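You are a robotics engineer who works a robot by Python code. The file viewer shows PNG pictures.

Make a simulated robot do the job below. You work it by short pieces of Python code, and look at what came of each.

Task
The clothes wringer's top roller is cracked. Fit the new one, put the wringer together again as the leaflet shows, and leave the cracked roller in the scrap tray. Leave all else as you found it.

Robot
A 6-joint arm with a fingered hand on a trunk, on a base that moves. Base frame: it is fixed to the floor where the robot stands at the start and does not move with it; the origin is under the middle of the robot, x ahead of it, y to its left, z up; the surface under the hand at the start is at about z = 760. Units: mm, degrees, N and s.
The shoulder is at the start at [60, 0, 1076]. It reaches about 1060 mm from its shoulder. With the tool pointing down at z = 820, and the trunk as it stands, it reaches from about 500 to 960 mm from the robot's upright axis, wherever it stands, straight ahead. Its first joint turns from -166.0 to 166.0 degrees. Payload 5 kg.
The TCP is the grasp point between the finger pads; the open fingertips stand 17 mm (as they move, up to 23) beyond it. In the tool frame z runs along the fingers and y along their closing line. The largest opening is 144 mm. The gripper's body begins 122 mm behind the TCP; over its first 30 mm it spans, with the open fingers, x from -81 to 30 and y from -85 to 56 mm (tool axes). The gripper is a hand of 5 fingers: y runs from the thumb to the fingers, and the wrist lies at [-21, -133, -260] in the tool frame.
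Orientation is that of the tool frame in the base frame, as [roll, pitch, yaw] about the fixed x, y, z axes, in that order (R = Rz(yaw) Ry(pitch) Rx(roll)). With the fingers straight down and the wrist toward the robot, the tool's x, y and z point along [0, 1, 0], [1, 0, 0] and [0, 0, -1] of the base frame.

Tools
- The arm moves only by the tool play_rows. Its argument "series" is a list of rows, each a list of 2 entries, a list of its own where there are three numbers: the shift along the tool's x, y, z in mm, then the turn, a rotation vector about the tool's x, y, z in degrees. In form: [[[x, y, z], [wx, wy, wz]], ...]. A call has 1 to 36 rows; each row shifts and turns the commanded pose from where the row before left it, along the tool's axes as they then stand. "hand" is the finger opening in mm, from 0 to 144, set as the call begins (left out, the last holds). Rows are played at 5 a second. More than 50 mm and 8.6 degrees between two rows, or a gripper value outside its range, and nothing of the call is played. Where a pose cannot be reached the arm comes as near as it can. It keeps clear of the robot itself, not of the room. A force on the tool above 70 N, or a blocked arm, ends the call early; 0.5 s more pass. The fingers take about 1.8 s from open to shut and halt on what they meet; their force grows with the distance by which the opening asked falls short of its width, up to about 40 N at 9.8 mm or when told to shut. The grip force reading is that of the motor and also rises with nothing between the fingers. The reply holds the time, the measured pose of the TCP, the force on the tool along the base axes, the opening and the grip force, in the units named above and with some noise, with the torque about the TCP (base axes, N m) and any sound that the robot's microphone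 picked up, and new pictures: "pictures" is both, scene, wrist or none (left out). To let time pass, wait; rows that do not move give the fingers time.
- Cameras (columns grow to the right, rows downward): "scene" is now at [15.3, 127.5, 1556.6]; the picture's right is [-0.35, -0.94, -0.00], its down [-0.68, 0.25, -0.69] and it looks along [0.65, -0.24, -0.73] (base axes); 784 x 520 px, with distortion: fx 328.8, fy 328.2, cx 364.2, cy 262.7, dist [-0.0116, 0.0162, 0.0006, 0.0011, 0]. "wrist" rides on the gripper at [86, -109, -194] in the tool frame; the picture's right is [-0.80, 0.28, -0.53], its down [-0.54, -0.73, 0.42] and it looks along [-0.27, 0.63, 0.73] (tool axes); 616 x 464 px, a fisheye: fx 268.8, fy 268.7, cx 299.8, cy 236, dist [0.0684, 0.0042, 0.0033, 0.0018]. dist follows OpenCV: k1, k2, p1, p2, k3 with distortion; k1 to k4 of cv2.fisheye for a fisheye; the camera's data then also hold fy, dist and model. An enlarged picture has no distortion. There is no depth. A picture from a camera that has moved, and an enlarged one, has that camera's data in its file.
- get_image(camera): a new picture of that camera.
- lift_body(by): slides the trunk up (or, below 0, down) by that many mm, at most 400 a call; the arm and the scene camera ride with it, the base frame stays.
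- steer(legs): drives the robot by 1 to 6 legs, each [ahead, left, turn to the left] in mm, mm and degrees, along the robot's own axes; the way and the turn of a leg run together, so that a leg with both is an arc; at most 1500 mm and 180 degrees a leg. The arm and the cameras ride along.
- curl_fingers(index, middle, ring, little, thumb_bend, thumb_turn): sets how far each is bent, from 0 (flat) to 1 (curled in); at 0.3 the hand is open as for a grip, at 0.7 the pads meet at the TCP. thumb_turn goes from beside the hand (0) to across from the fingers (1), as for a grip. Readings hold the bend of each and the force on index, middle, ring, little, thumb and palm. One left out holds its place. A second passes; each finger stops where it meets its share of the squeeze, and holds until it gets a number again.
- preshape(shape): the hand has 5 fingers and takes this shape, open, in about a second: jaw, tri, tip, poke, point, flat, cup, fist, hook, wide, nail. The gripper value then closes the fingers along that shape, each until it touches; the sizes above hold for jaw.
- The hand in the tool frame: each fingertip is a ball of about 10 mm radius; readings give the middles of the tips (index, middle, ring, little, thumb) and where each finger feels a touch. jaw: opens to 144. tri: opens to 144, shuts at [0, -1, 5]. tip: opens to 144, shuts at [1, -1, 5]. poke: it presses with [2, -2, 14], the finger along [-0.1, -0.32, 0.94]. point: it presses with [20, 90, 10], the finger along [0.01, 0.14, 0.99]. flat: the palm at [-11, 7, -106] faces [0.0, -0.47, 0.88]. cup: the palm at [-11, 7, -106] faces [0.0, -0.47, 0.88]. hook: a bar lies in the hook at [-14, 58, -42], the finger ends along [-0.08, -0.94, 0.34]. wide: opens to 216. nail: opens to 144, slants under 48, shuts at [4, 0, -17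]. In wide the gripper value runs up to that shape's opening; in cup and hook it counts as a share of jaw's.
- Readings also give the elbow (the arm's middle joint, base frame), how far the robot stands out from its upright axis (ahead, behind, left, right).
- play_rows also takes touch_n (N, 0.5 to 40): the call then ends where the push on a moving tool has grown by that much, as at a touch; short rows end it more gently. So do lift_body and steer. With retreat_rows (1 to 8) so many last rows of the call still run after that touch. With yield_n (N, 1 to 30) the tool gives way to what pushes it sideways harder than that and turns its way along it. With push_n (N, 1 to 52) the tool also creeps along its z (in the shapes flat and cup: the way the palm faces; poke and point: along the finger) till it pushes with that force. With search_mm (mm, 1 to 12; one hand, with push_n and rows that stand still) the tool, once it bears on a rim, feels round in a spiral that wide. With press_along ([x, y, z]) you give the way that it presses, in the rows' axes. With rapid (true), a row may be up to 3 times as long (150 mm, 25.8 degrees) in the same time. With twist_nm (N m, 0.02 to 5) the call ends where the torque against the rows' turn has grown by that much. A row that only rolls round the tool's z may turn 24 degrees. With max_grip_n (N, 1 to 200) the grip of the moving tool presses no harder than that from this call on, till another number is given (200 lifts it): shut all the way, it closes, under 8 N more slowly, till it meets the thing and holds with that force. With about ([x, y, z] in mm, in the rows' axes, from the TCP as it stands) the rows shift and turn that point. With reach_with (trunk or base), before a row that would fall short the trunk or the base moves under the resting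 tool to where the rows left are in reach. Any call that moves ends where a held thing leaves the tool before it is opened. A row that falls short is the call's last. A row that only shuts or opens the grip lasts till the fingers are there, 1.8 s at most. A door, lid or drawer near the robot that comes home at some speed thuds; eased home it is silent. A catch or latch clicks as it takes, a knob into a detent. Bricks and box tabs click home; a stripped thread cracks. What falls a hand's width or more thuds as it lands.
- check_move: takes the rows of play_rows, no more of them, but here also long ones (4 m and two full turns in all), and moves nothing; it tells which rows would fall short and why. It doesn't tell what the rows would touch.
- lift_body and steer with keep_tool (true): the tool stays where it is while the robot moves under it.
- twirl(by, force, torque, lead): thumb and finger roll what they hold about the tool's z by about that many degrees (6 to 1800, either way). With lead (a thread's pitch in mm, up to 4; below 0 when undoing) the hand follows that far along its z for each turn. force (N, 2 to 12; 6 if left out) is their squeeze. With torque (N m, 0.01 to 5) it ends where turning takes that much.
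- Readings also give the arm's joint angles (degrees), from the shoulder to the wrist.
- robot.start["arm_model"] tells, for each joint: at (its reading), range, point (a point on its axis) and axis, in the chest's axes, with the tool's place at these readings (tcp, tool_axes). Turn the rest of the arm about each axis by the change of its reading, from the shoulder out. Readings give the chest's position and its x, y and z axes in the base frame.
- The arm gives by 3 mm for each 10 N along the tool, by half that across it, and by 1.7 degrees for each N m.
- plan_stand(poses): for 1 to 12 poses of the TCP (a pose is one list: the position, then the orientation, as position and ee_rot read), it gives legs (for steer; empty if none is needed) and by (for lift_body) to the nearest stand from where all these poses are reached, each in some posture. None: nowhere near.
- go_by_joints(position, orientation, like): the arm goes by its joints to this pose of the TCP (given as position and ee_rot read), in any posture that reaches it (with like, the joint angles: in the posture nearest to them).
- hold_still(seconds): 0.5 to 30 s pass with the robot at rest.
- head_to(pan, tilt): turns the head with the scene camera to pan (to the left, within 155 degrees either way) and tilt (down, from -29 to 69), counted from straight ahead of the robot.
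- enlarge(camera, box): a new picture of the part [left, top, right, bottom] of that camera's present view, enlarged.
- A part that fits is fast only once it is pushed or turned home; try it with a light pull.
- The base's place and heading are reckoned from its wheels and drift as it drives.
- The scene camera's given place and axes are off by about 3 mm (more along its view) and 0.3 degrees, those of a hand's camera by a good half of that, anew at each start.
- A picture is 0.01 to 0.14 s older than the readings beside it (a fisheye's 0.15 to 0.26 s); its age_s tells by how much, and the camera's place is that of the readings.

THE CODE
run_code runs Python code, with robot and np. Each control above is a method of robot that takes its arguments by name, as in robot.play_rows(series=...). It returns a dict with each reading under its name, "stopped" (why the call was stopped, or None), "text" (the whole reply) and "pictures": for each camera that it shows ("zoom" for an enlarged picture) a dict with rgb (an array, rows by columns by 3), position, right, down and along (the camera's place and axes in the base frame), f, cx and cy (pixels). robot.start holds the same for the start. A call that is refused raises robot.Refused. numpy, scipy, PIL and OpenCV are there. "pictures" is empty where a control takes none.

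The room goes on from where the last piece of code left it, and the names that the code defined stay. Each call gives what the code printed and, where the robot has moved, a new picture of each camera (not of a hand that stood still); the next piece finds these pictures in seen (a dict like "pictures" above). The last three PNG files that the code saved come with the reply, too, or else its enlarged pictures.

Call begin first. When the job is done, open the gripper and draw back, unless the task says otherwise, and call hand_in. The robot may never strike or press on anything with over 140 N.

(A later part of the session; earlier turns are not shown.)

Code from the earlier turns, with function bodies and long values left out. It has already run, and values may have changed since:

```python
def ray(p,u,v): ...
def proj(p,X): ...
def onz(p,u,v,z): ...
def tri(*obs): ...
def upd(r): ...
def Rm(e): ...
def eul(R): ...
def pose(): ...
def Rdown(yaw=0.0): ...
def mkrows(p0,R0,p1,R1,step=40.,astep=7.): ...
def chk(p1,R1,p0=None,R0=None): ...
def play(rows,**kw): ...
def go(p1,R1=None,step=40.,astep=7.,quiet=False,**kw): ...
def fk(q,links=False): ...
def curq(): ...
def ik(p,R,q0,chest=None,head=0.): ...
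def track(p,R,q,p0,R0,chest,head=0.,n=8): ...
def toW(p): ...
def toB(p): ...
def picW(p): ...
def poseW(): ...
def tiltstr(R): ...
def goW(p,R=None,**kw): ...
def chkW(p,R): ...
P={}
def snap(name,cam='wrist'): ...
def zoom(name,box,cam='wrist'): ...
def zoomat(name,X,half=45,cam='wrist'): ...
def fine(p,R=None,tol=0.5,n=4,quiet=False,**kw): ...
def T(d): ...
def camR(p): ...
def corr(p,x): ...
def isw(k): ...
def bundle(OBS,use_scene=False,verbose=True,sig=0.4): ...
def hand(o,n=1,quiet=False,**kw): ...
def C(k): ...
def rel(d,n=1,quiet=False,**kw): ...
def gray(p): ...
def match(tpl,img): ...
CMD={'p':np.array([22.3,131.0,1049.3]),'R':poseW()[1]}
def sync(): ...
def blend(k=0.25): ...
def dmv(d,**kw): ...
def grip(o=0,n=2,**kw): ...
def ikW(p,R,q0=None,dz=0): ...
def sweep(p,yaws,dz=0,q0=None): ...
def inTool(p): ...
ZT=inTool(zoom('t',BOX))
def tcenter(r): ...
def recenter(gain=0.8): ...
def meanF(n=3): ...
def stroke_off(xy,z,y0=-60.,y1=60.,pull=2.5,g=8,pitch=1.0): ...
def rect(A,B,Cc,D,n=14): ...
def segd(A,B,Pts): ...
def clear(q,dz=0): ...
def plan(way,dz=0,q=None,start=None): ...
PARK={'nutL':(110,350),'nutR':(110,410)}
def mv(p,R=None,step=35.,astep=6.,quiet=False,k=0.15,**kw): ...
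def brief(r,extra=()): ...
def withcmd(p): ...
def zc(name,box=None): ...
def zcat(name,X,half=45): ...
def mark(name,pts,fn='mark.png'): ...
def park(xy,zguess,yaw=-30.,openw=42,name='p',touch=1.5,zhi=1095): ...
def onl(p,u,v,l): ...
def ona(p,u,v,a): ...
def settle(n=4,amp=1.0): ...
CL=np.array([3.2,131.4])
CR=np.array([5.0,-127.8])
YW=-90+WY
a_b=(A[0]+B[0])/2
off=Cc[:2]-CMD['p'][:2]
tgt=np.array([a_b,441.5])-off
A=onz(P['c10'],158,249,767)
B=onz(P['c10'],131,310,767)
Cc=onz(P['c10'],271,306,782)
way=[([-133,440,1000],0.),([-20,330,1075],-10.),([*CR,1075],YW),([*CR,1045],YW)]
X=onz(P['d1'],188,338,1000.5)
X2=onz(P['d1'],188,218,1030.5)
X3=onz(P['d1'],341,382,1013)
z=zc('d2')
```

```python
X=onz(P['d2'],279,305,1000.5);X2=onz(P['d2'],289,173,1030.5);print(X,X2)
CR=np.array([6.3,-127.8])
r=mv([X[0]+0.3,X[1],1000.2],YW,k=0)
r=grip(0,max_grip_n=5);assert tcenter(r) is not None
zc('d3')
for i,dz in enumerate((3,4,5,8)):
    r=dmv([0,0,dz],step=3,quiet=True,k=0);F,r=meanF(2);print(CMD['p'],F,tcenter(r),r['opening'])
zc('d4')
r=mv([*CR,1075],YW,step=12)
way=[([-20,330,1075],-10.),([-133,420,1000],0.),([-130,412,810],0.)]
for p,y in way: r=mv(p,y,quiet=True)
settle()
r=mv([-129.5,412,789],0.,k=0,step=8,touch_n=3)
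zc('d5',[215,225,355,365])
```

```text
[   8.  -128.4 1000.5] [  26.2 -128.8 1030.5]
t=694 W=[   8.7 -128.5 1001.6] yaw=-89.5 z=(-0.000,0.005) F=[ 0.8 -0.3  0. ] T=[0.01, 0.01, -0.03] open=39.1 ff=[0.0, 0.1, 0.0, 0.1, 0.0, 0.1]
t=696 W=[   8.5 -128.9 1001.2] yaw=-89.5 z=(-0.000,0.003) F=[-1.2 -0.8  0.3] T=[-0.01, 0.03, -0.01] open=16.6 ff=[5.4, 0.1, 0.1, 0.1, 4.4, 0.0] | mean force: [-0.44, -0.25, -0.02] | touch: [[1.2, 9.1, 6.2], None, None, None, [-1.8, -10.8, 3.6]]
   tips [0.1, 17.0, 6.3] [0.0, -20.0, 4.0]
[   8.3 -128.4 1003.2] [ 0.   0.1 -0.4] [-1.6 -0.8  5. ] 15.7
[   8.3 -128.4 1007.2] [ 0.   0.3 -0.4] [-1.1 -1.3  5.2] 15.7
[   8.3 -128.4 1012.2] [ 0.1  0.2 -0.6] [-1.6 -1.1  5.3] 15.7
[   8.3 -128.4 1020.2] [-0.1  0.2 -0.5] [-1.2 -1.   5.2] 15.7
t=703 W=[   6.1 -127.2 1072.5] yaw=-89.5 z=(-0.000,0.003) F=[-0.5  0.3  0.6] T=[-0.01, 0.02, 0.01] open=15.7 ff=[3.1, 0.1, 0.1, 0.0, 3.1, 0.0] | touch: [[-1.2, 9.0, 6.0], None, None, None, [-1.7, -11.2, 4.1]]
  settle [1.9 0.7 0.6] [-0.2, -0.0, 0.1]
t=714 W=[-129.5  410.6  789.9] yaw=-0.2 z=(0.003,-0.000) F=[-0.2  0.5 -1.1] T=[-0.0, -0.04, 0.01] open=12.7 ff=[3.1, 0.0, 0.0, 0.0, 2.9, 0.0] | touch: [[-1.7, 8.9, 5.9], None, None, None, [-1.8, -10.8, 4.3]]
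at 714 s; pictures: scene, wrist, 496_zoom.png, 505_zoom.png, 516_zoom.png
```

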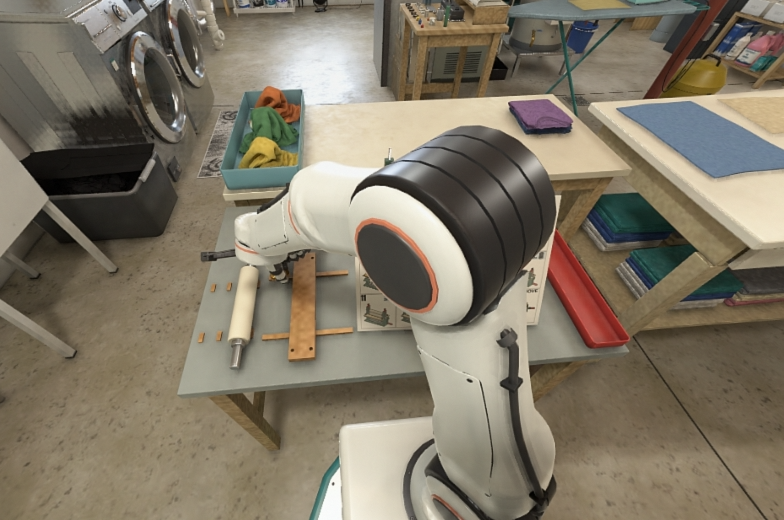

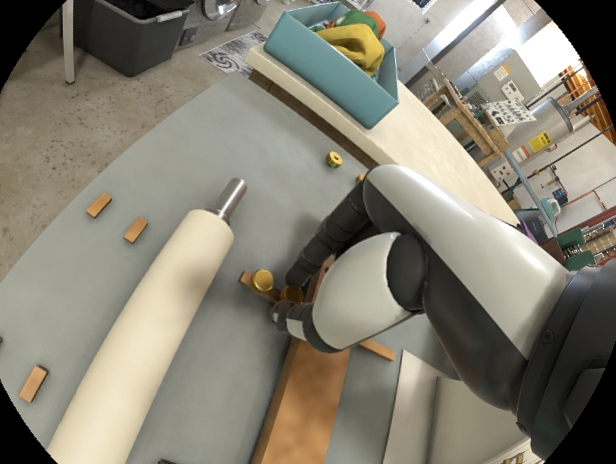

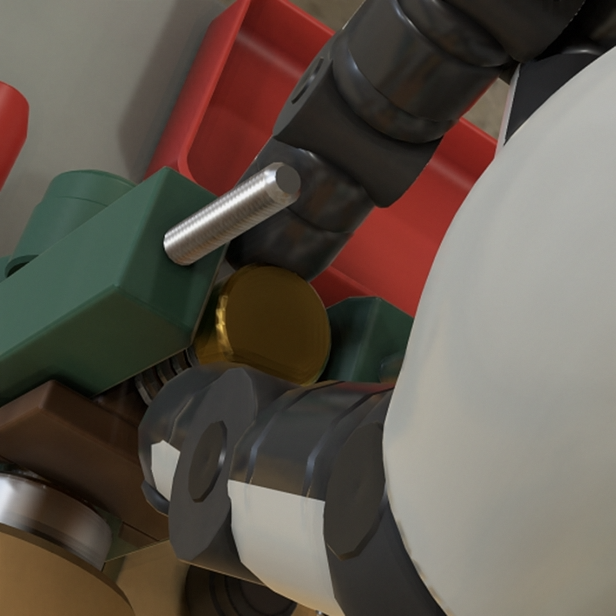

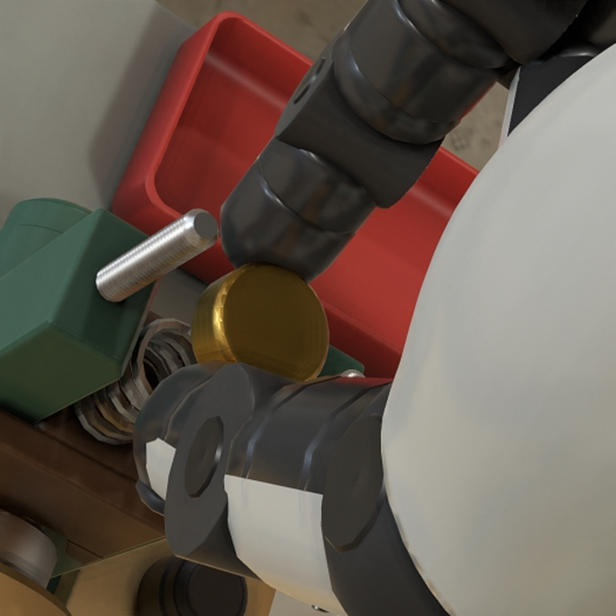

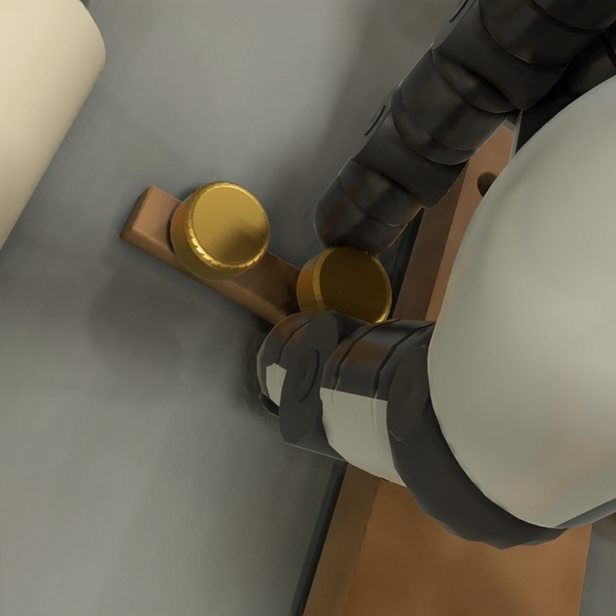

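```python
A=onz(P['d5'],153,185,767);B=onz(P['d5'],130,227,767);A2=onz(P['d5'],300,270,767);Cc=onz(P['d5'],352,287,CMD['p'][2]-0.5);print(A,B,A2,Cc,CMD['p'], 'capL',onz(P['d5'],227,225,782))
a_b=(A[0]+B[0])/2
off=Cc[:2]-CMD['p'][:2]
tgt=np.array([a_b,412])-off;print(tgt)
r=mv([*tgt,788],0.,k=0)
r=mv([*tgt,776],0.,step=0.8,touch_n=1.5,k=0)
zc('d6',[215,225,355,365])
```

```text
[-123.5  455.3  767. ] [-134.9  455.6  767. ] [-122.8  415.3  767. ] [-131.4  411.   788.5] [-129.5  412.   789. ] capL [-130.6  440.1  782. ]
[-127.2  413. ]
t=715 W=[-127.1  412.5  788.7] yaw=-0.1 z=(0.002,-0.000) F=[-0.1  0.4 -0.4] T=[-0.0, -0.04, -0.03] open=12.7 ff=[3.1, 0.0, 0.1, 0.0, 3.0, 0.1] | touch: [[-1.2, 9.3, 6.1], None, None, None, [-2.8, -10.8, 4.6]]
t=717 W=[-129.6  411.9  785. ] yaw=-0.1 z=(0.003,-0.000) F=[-0.1 -0.1 -0.4] T=[0.01, -0.01, -0.01] open=12.7 ff=[2.3, 0.1, 0.1, 0.0, 2.4, 0.1] STOP:stopped in row 9: the force on the tool changed by as much as was asked; the commanded pose now lies on the ro | touch: [[-0.9, 7.7, 5.1], None, None, None, [-2.3, -10.1, 5.6]]
at 717 s; pictures: scene, wrist, 520_zoom.png
```

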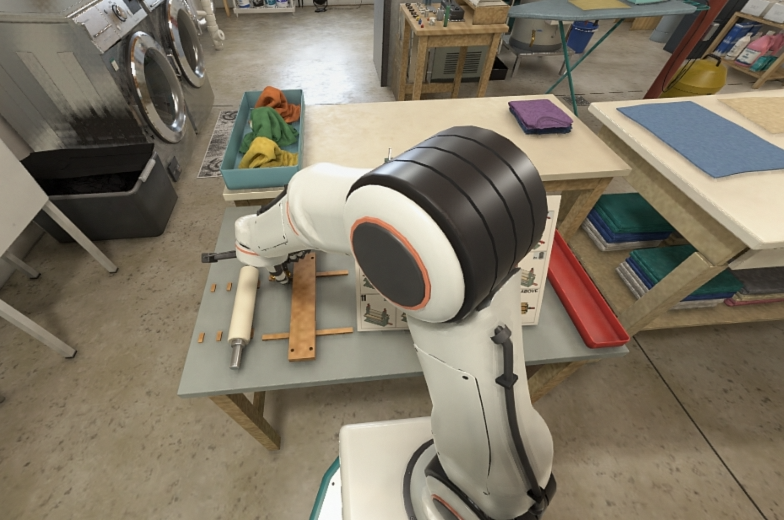

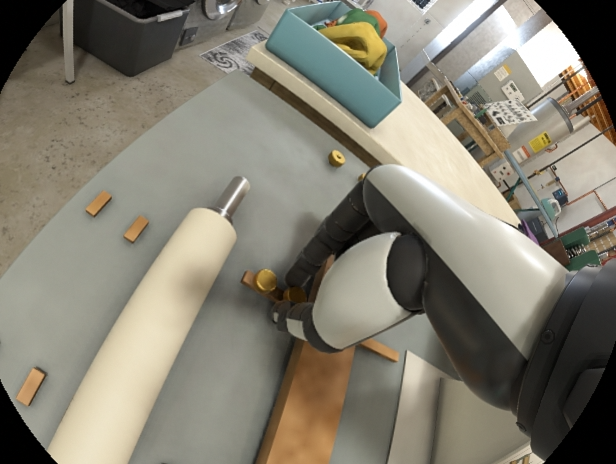

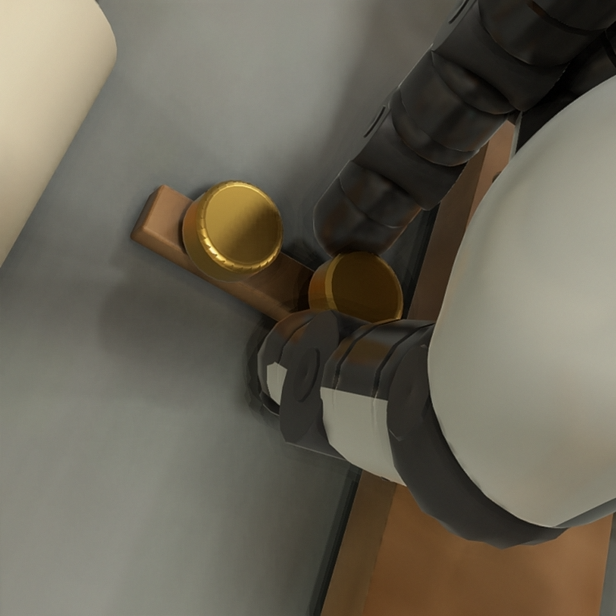

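```python
p=P['d6'];print(CMD['p'])
print(onz(p,164,184,767),onz(p,141,228,767),onz(p,315,270,767),'capL',onz(p,240,224,782))
for zz in (782,783.5,785): print(onz(p,363,294,zz))
zoom('d7',[270,270,320,320])
zoomat('sd7',[-130,420,775],14,'scene')
```

```text
[-127.2  413.   785. ]
[-121.7  455.   767. ] [-133.5  455.2  767. ] [-120.7  414.4  767. ] capL [-128.7  439.8  782. ]
[-127.9  407.9  782. ]
[-128.7  408.6  783.5]
[-129.5  409.2  785. ]
at 717 s; pictures: 522_zoom.png, 524_zoom.png
```

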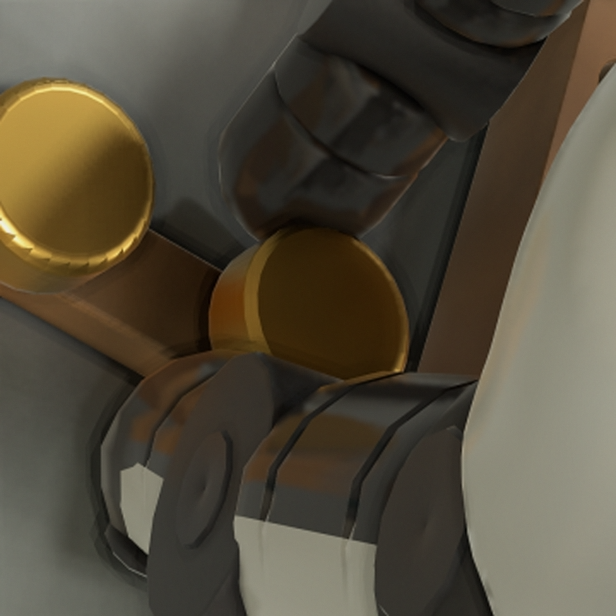

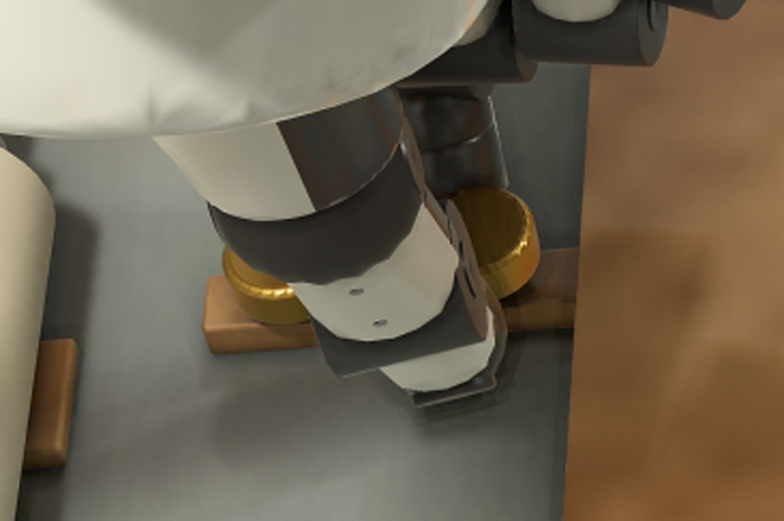

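```python
r=dmv([0.4,0,-1],k=0)
hand(20,2,quiet=True);hand(40,2,quiet=True)
zc('d8',[215,225,355,365])
r=mv([*CMD['p'][:2],830],0.,step=10)
zcat('d9',[-130,425,775],45)
```

```text
t=717 W=[-125.7  412.9  783.6] yaw=-0.1 z=(0.002,-0.000) F=[0.3 0.3 0.8] T=[-0.02, 0.03, 0.0] open=12.7 ff=[2.4, 0.0, 0.0, 0.0, 2.8, 0.1] | touch: [[-1.1, 7.6, 5.3], None, None, None, [-1.4, -10.1, 4.1]]
t=722 W=[-128.   413.2  827.6] yaw=-0.1 z=(0.003,-0.000) F=[0.3 0.5 0.3] T=[-0.01, -0.0, 0.01] open=39.6 ff=[0.0, 0.0, 0.0, 0.1, 0.1, 0.1]
at 721 s; pictures: scene, wrist, 528_zoom.png, 531_zoom.png
```

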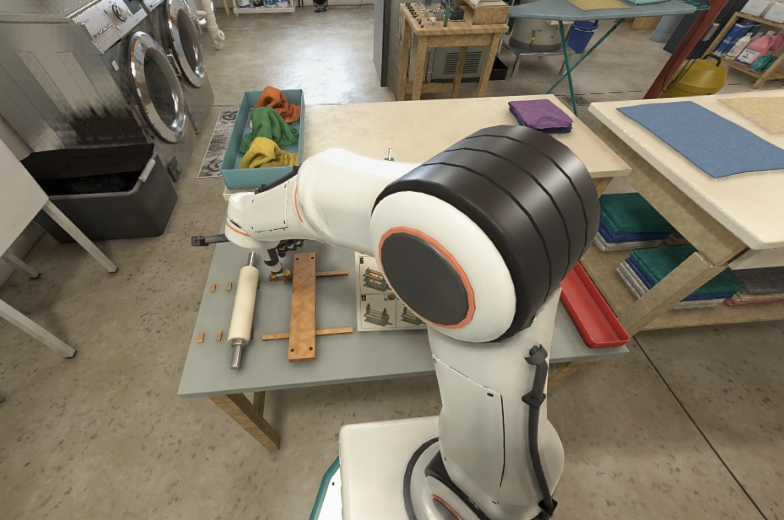

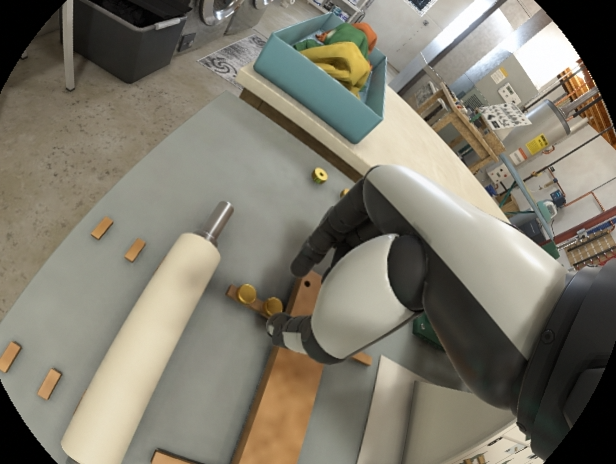

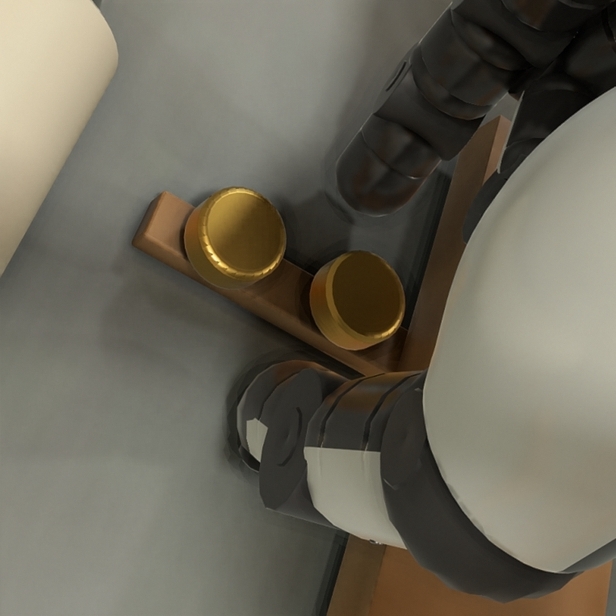

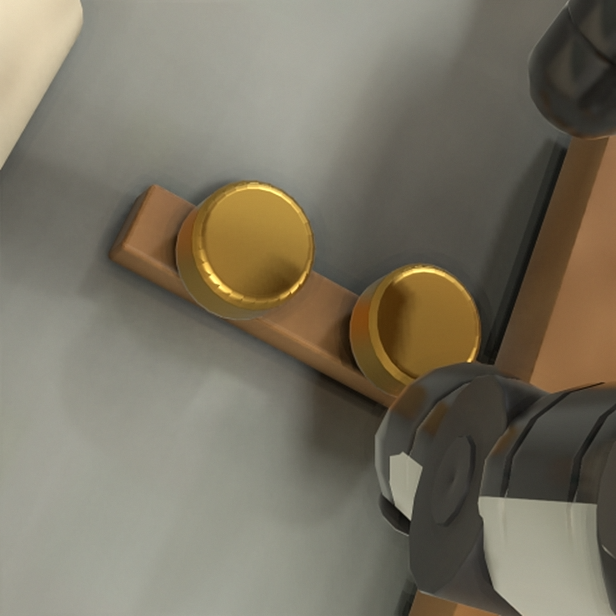

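```python
print(onz(P['d9'],255,243,782),onz(P['d9'],428,322,782))
PARK['capL']=np.array([-130,440.5,781.]);PARK['capR']=np.array([-128.5,408.5,781.])
way=[([-133,420,1000],0.),([-20,330,1075],-10.),([*CL,1075],YW),([*CL,1045],YW)]
for p,y in way: r=mv(p,y,quiet=True)
settle()
r=mv([*CL,1010],YW,step=8,k=0)
zc('e0')
r=mv([*CL,988.5],YW,step=4,touch_n=3,k=0)
z=zc('e1');print(proj(z,[*CL,990.5]),proj(z,[*(CL+[20,0]),1030.5]))
```

```text
[-128.8  439.2  782. ] [-125.9  407.8  782. ]
  settle [-0.5 -0.8 -1.1] [0.25, -0.25, -0.06]
t=733 W=[   5.6  131.5 1008. ] yaw=-89.6 z=(0.002,-0.007) F=[-0.8  0.   0. ] T=[-0.0, 0.01, 0.01] open=39.6 ff=[0.1, 0.0, 0.1, 0.0, 0.0, 0.0]
t=735 W=[  4.4 131.7 989.1] yaw=-89.6 z=(0.004,-0.007) F=[-0.1  0.6 -0.3] T=[-0.02, 0.01, -0.01] open=39.6 ff=[0.1, 0.0, 0.0, 0.0, 0.0, 0.1]
[279.7 307.4] [319.3 142.8]
at 735 s; pictures: scene, wrist, 543_zoom.png, 545_zoom.png
```

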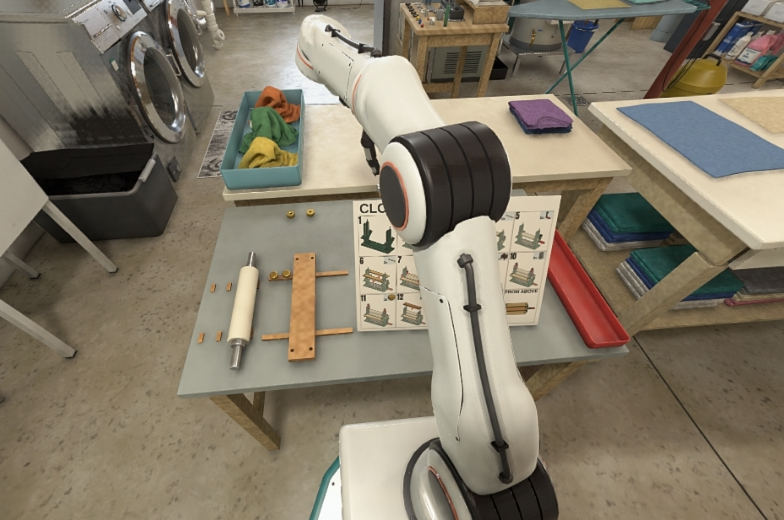

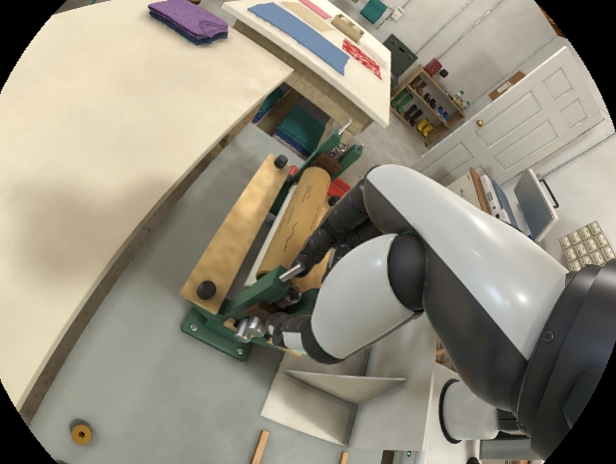

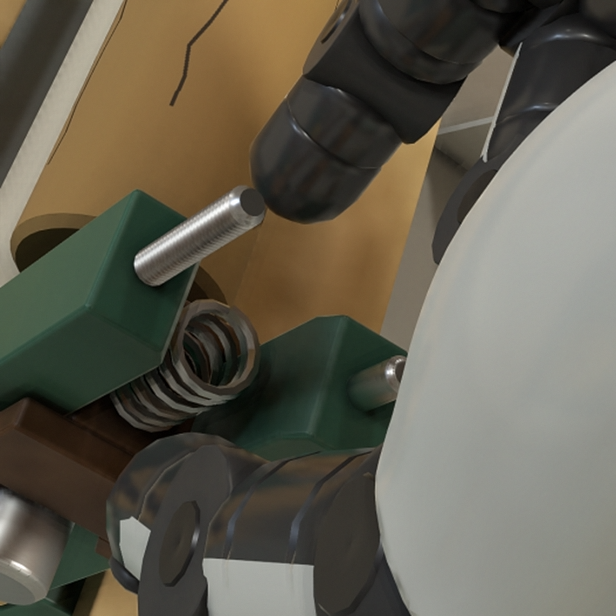

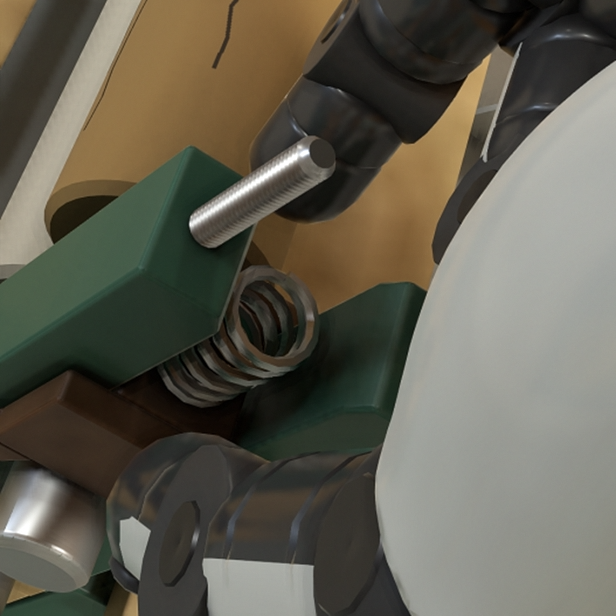

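```python
X=onz(P['e1'],272,319,990.5);X2=onz(P['e1'],323,153,1030.5);print(X,X2,onz(P['e0'],215,348,990.5),onz(P['e0'],253,201,1030.5))
print(onz(P['e1'],226,319,990.5),onz(P['e1'],319,322,990.5))
def aim(X,yaw,xb=0.8,yb=0.0):
    R=Rdown(yaw);return np.array(X[:2])-(R@[xb,yb,0])[:2]
r=mv([*aim(X,YW),988.5],YW,k=0)
z=zc('e2');print(proj(z,X))
```

```text
[  3.8 133.7 990.5] [  22.3  132.4 1030.5] [  2.  131.4 990.5] [  20.4  130.1 1030.5]
[ 10.6 137.6 990.5] [ -3.6 130.  990.5]
t=736 W=[  4.  133.  987.7] yaw=-89.6 z=(0.004,-0.007) F=[-0.2  0.1 -0.6] T=[0.01, 0.0, 0.01] open=39.6 ff=[0.0, 0.1, 0.0, 0.0, 0.0, 0.0]
[275.4 304.8]
at 736 s; pictures: scene, wrist, 548_zoom.png
```

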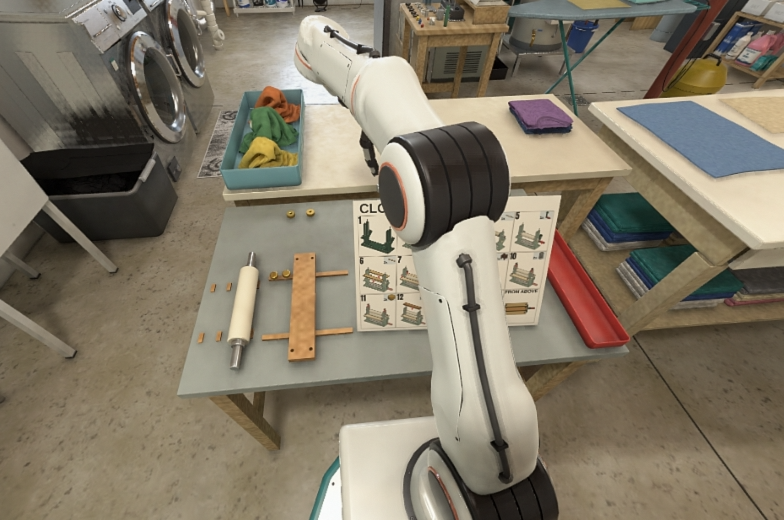

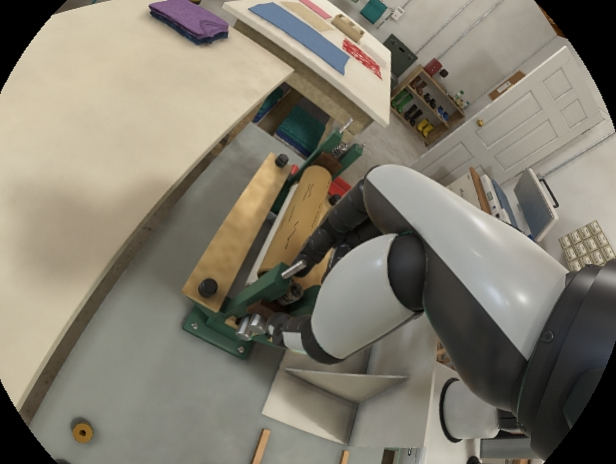

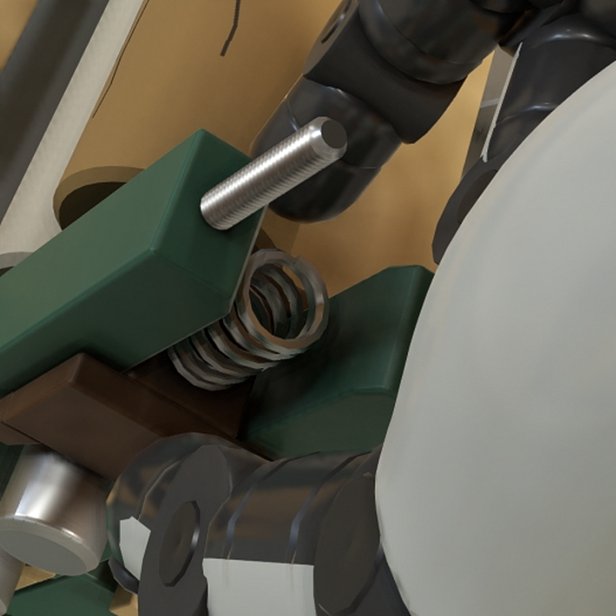

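```python
r=dmv([-0.4,0,0],k=0,quiet=True)
r=grip(0,max_grip_n=5);assert tcenter(r) is not None
zc('e3')
for i,dz in enumerate((3,4,5,8)):
    r=dmv([0,0,dz],step=3,quiet=True,k=0);F,r=meanF(2);print(CMD['p'],F,tcenter(r),r['opening'],r['finger forces'])
    if F[2]<-2.5: break
zc('e4')
```

```text
t=738 W=[  3.4 132.  987.8] yaw=-89.6 z=(0.002,-0.007) F=[-0.3 -3.3  0.3] T=[-0.03, -0.03, -0.01] open=13.4 ff=[6.1, 0.0, 0.1, 0.0, 3.4, 0.1] | mean force: [-0.12, -1.05, 0.13] | touch: [[1.2, 8.6, 5.9], None, None, None, [-0.1, -9.3, 4.2]]
   tips [1.5, 16.7, 5.4] [0.8, -18.3, 3.7]
[  2.6 133.7 991.5] [ 0.8 -2.8 -1. ] [ 0.6 -0.5  5.4] 13.3 [5.9, 0.0, 0.0, 0.0, 3.4, 0.1]
[  2.6 133.7 995.5] [-0.3 -0.5  0.6] [ 0.6 -1.   4.8] 13.2 [4.8, 0.0, 0.0, 0.0, 4.2, 0.0]
[   2.6  133.7 1000.5] [-0.2 -0.3  0.2] [ 0.4 -0.9  4.9] 13.2 [4.7, 0.0, 0.1, 0.1, 4.5, 0.0]
[   2.6  133.7 1008.5] [-0.1 -0.5 -0.2] [ 0.5 -0.8  5.3] 13.2 [4.5, 0.1, 0.1, 0.0, 4.4, 0.0]
at 743 s; pictures: scene, wrist, 552_zoom.png, 561_zoom.png
```

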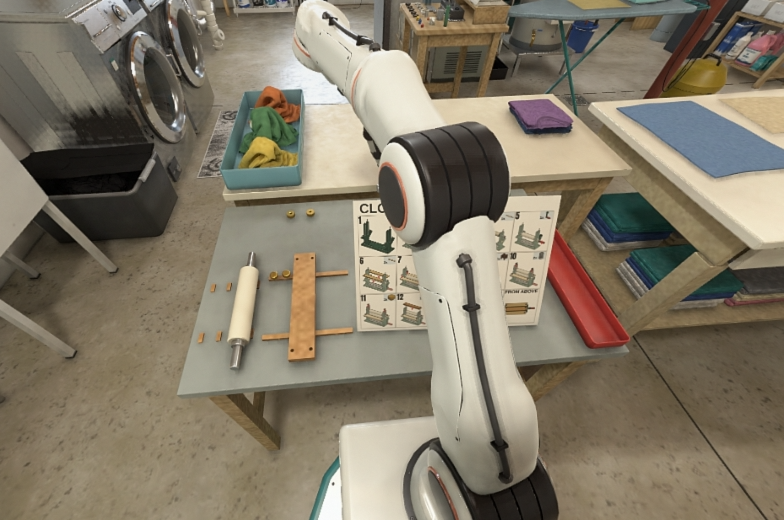

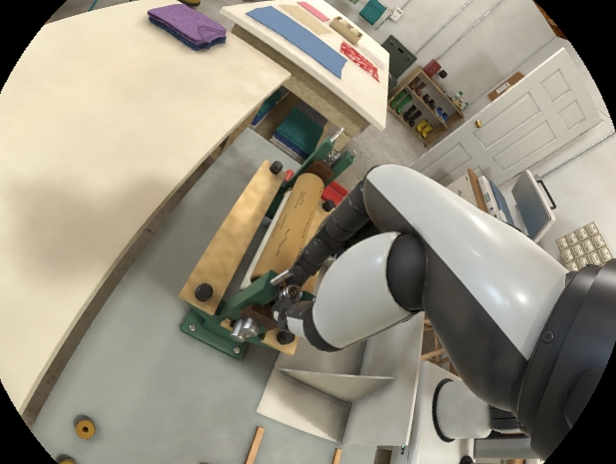

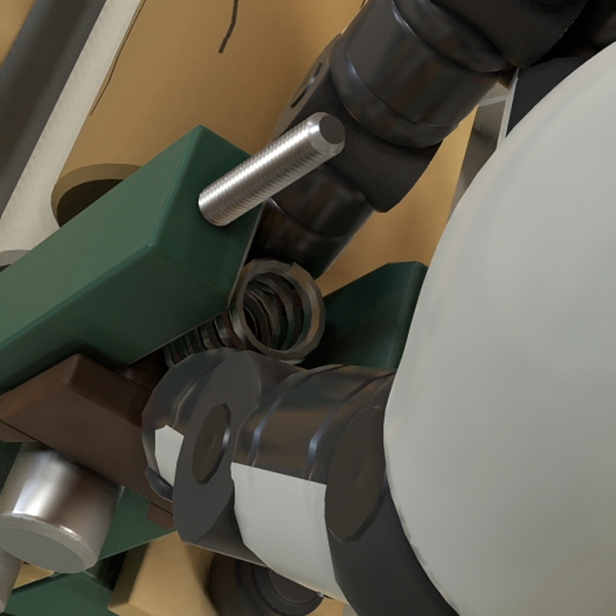

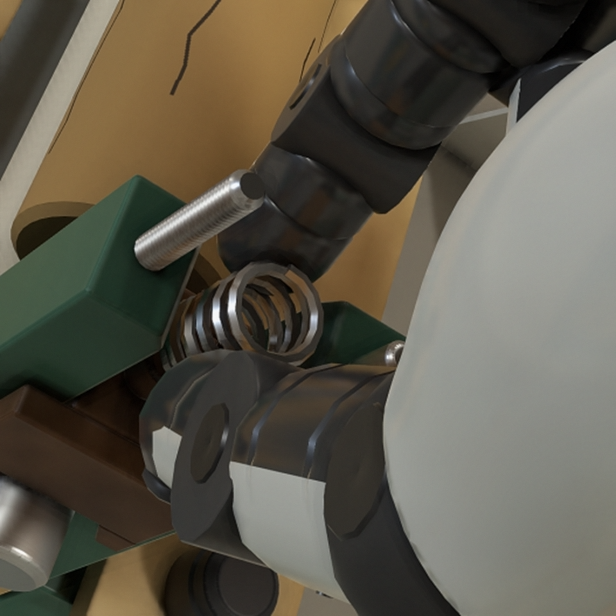

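```python
r=mv([*CL,1070],YW,step=12)
zcat('e5',[*CL,975],40)
r=mv([-20,230,1075],0.,quiet=True)
r=mv([-60,230,1085],90.)
r=mv([-60,230,1085],90.)
zoomat('se1',[-60,230,1075],18,'scene');zc('e6')
```

```text
t=745 W=[   4.1  133.  1067.1] yaw=-89.5 z=(0.002,-0.007) F=[ 0.8 -0.7  0.2] T=[-0.02, -0.0, -0.01] open=13.2 ff=[4.5, 0.0, 0.0, 0.1, 4.5, 0.0] | touch: [[0.9, 8.1, 5.9], None, None, None, [-0.4, -10.6, 4.6]]
t=752 W=[ -58.5  229.9 1083.9] yaw=90.1 z=(0.003,0.000) F=[-0.6 -0.2 -1.1] T=[0.03, -0.01, 0.0] open=13.2 ff=[4.6, 0.0, 0.0, 0.0, 4.4, 0.1] | touch: [[2.2, 7.6, 5.9], None, None, None, [-0.4, -8.6, 4.1]]
t=752 W=[ -58.6  230.  1083.7] yaw=89.9 z=(0.002,0.002) F=[ 0.2  0.2 -0.4] T=[0.0, 0.0, 0.02] open=13.2 ff=[4.5, 0.1, 0.0, 0.1, 4.4, 0.0] | touch: [[2.6, 8.1, 6.3], None, None, None, [-1.1, -8.7, 3.7]]
at 752 s; pictures: scene, wrist, 565_zoom.png, 570_zoom.png, 571_zoom.png
```

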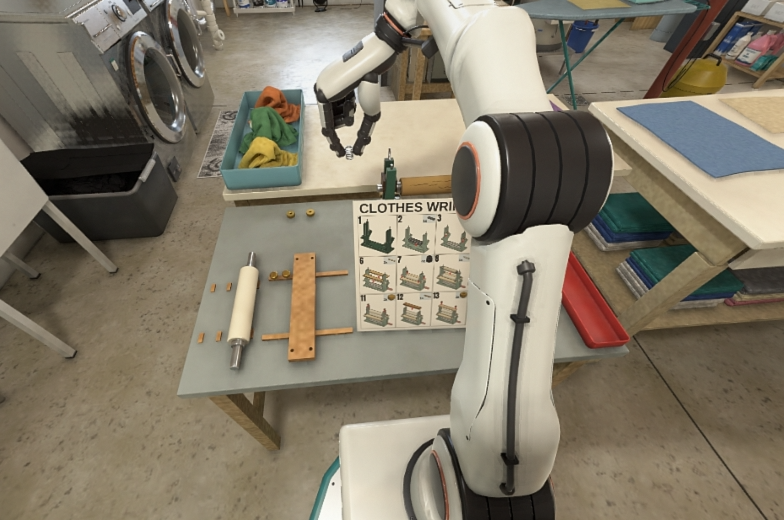

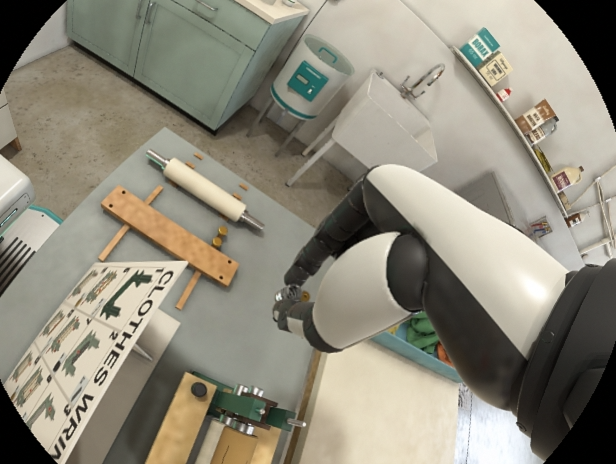

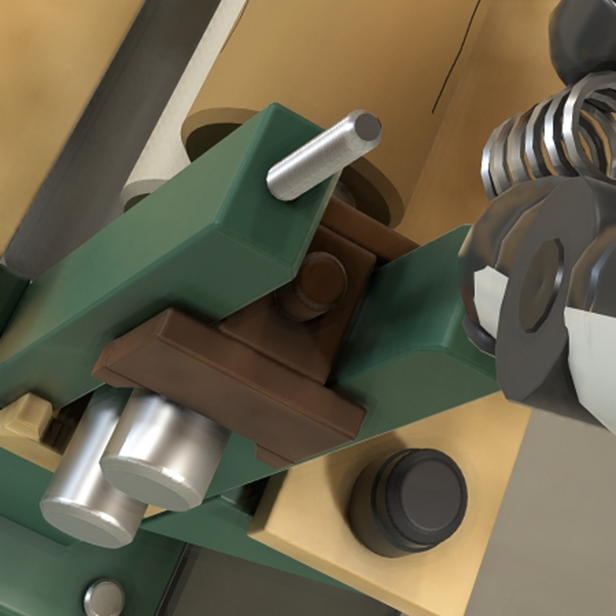

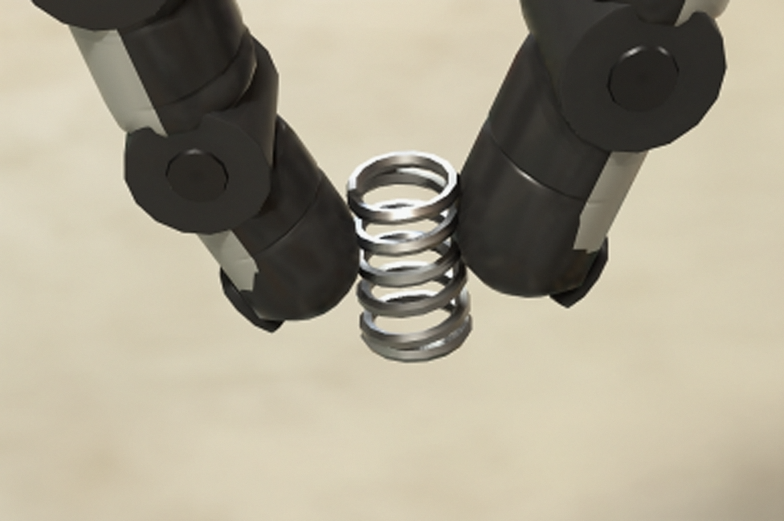

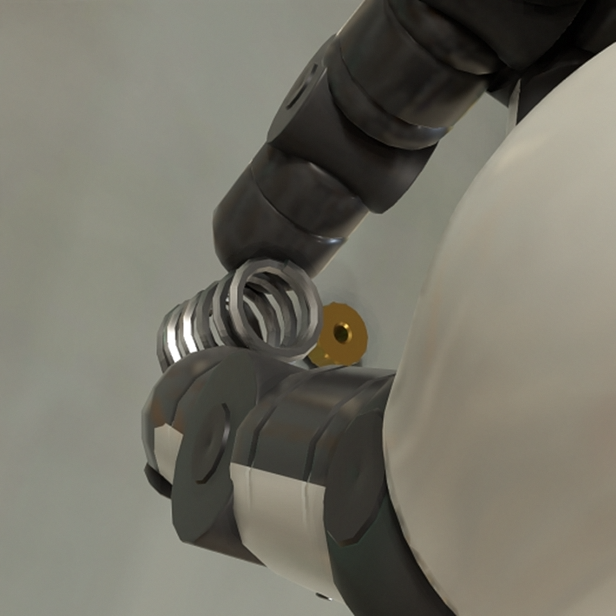

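```python
S=C('se1');print(proj(S,[-60,230,1087])-proj(S,[-60,230,1063]),'obs',np.array([403-415,182-332]))
print(proj(ZT,[0.6,-0.5,-2]),proj(ZT,[0.6,-0.5,22.5]),onz(ZT,275,308,-2),onz(ZT,200,343,22.5))
print('peg',onz(P['e5'],322,279,972),'stud',onz(P['e5'],368,127,1030.5))
PARK['sprL']=(40,330);PARK['sprR']=(40,385)
r=mv([-20,230,1075],0.,quiet=True)
zt=park(PARK['sprL'],783,zhi=1075);print(zt)
zc('e7')
```

```text
[  -6.  -151.5] obs [ -12 -150]
[275.4 308.3] [195.  349.9] [ 0.7 -0.5 -2. ] [ 0.3  1.  22.5]
peg [  1.9 129.  972. ] stud [  22.   129.5 1030.5]
t=763 W=[ 41.3 331.4 782.1] yaw=-29.9 z=(0.002,-0.003) F=[-0.6  0.5  0.9] T=[-0.04, 0.02, -0.02] open=10.3 ff=[4.4, 0.1, 0.0, 0.1, 4.6, 0.1] STOP:stopped in row 11: the force on the tool changed by as much as was asked; the commanded pose now lies on the r | touch: [[3.2, 6.6, 6.0], None, None, None, [-0.6, -10.0, 4.6]]
782.1116666401499
at 763 s; pictures: scene, wrist, 578_zoom.png
```

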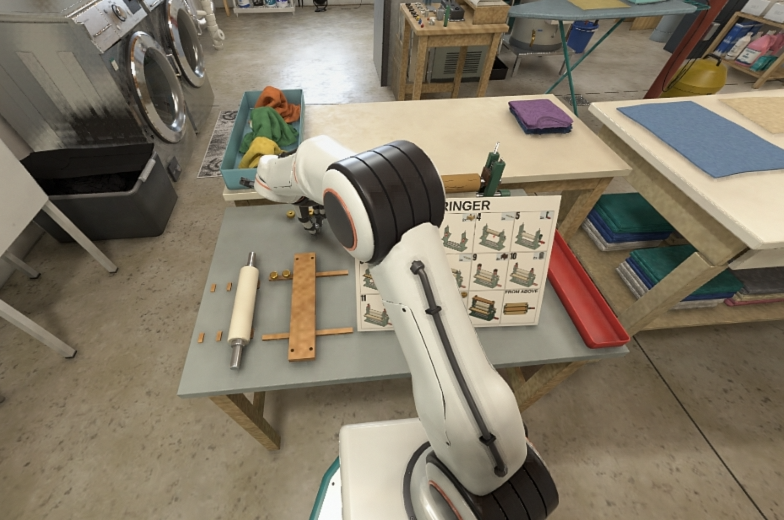

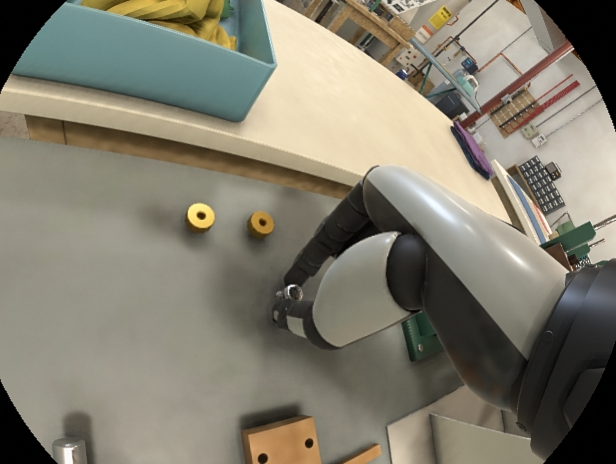

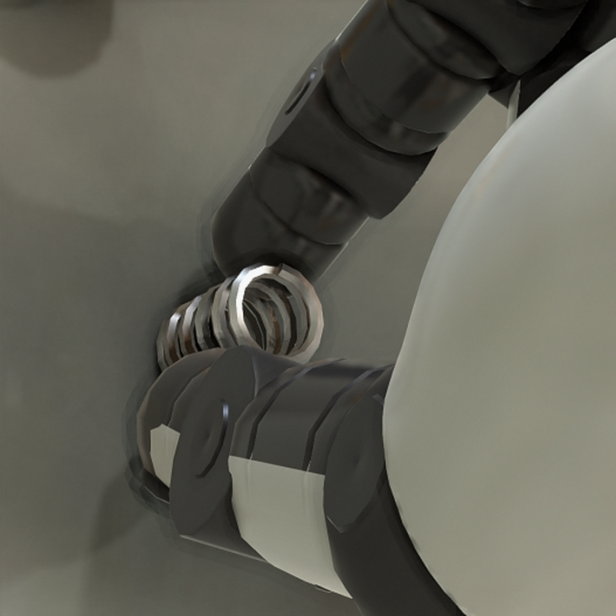

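```python
hand(20,2,quiet=True);hand(40,2,quiet=True)
zc('e8')
r=mv([*CMD['p'][:2],840],-30.,step=10)
way=[([20,330,1075],-30.),([*CR,1075],YW),([*CR,1045],YW)]
for p,y in way: r=mv(p,y,quiet=True)
settle()
r=mv([*CR,988.5],YW,step=5,touch_n=3,k=0)
z=zc('f1');print(proj(z,[*CR,990.5]),proj(z,[*(CR+[20,0]),1030.5]))
```

```text
t=768 W=[ 41.2 328.3 839.1] yaw=-29.7 z=(0.003,-0.006) F=[-0.2 -0.5  0. ] T=[0.01, -0.01, 0.01] open=37.4 ff=[0.0, 0.0, 0.1, 0.0, 0.0, 0.1]
  settle [-1.9 -0.8  0.1] [0.1, 0.2, 0.14]
t=779 W=[   7.6 -128.3  987.7] yaw=-89.8 z=(-0.002,-0.007) F=[0.5 0.7 0. ] T=[0.0, 0.03, 0.04] open=37.5 ff=[0.1, 0.1, 0.0, 0.0, 0.0, 0.0]
[279.7 307.4] [319.3 142.8]
at 779 s; pictures: scene, wrist, 582_zoom.png, 593_zoom.png
```

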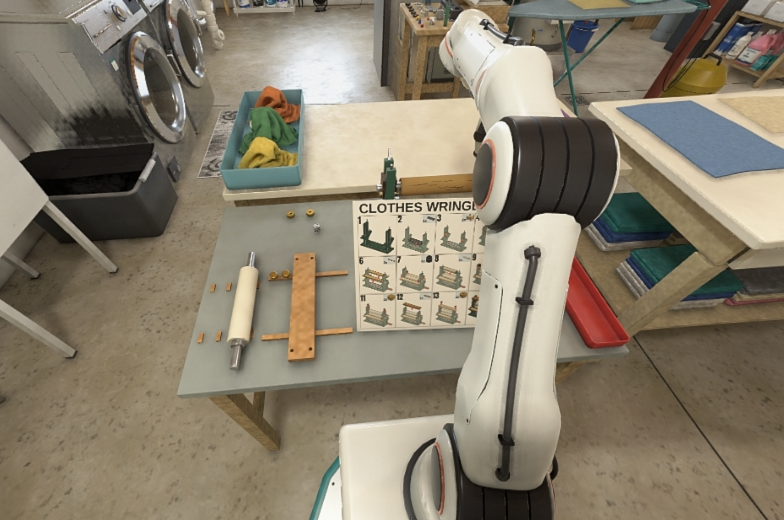

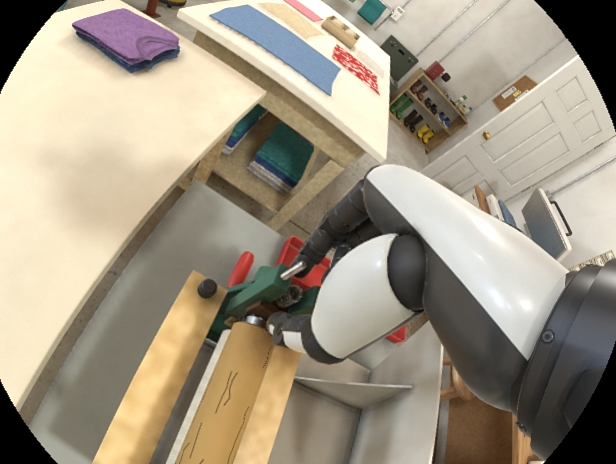

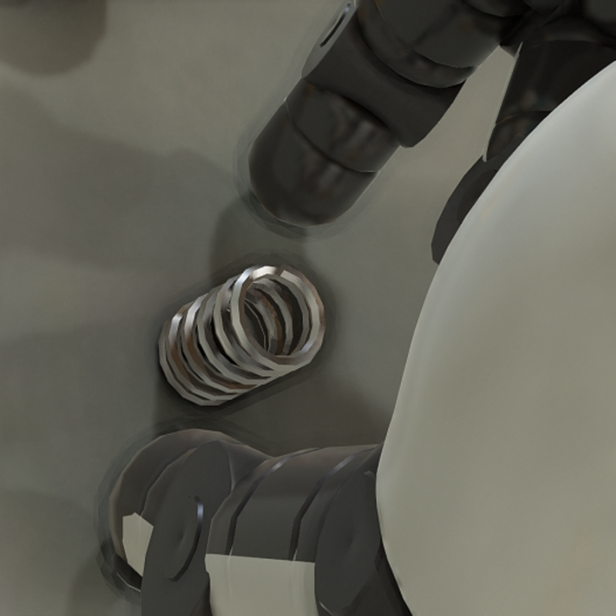

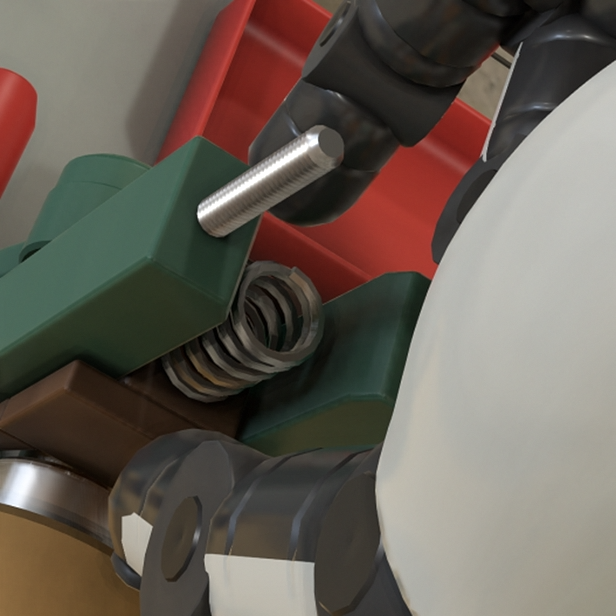

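```python
r=grip(0,max_grip_n=4);assert tcenter(r) is not None
zc('f2')
for i,dz in enumerate((3,4,5,8)):
    r=dmv([0,0,dz],step=3,quiet=True,k=0);F,r=meanF(2);print(CMD['p'],F,tcenter(r),r['opening'],r['finger forces'])
    assert F[2]>-2.5 and tcenter(r) is not None
r=mv([*CR,1070],YW,step=12)
zcat('f3',[*CR,975],40)
zt=park(PARK['sprR'],783,zhi=1075);print(zt)
zc('f4')
```

```text
t=781 W=[   6.6 -128.   988.1] yaw=-89.8 z=(-0.002,-0.007) F=[-0.1 -1.4 -0.6] T=[-0.04, 0.03, 0.0] open=12.1 ff=[4.2, 0.0, 0.1, 0.0, 2.1, 0.0] | mean force: [-0.27, -0.89, 0.22] | touch: [[0.9, 7.6, 7.2], None, None, None, [-0.4, -10.3, 4.6]]
   tips [1.3, 15.6, 6.1] [-0.1, -20.3, 3.0]
[   6.3 -127.8  991.5] [-0.4 -2.3 -0.8] [-0.4 -0.8  5.5] 12.0 [5.0, 0.0, 0.1, 0.1, 2.5, 0.1]
[   6.3 -127.8  995.5] [-2.1 -0.4 -0.7] [ 0.1 -1.7  5.2] 13.2 [5.5, 0.0, 0.1, 0.1, 3.7, 0.0]
[   6.3 -127.8 1000.5] [-0.5  0.1  0.2] [-1.2 -2.   4.9] 11.9 [3.0, 0.0, 0.1, 0.1, 3.2, 0.0]
[   6.3 -127.8 1008.5] [ 0.   0.2 -0.1] [-1.9 -1.6  5. ] 11.9 [3.0, 0.0, 0.2, 0.1, 3.3, 0.0]
t=788 W=[   7.2 -128.  1067.7] yaw=-89.8 z=(-0.002,-0.005) F=[0.6 0.2 0.6] T=[0.01, 0.0, -0.02] open=11.9 ff=[3.0, 0.0, 0.0, 0.1, 3.2, 0.1] | touch: [[-0.6, 6.8, 7.6], None, None, None, [-1.4, -11.4, 3.8]]
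t=797 W=[ 38.1 385.7 781.5] yaw=-30.1 z=(-0.000,-0.004) F=[-0.5  0.4 -0.1] T=[-0.01, -0.01, -0.01] open=12.8 ff=[3.0, 0.2, 0.0, 0.0, 3.0, 0.0] STOP:stopped in row 10: the force on the tool changed by as much as was asked; the commanded pose now lies on the r | touch: [[-0.8, 5.8, 5.5], None, None, None, [-1.8, -11.1, 3.7]]
781.532231916659
at 797 s; pictures: scene, wrist, 596_zoom.png, 607_zoom.png, 612_zoom.png
```

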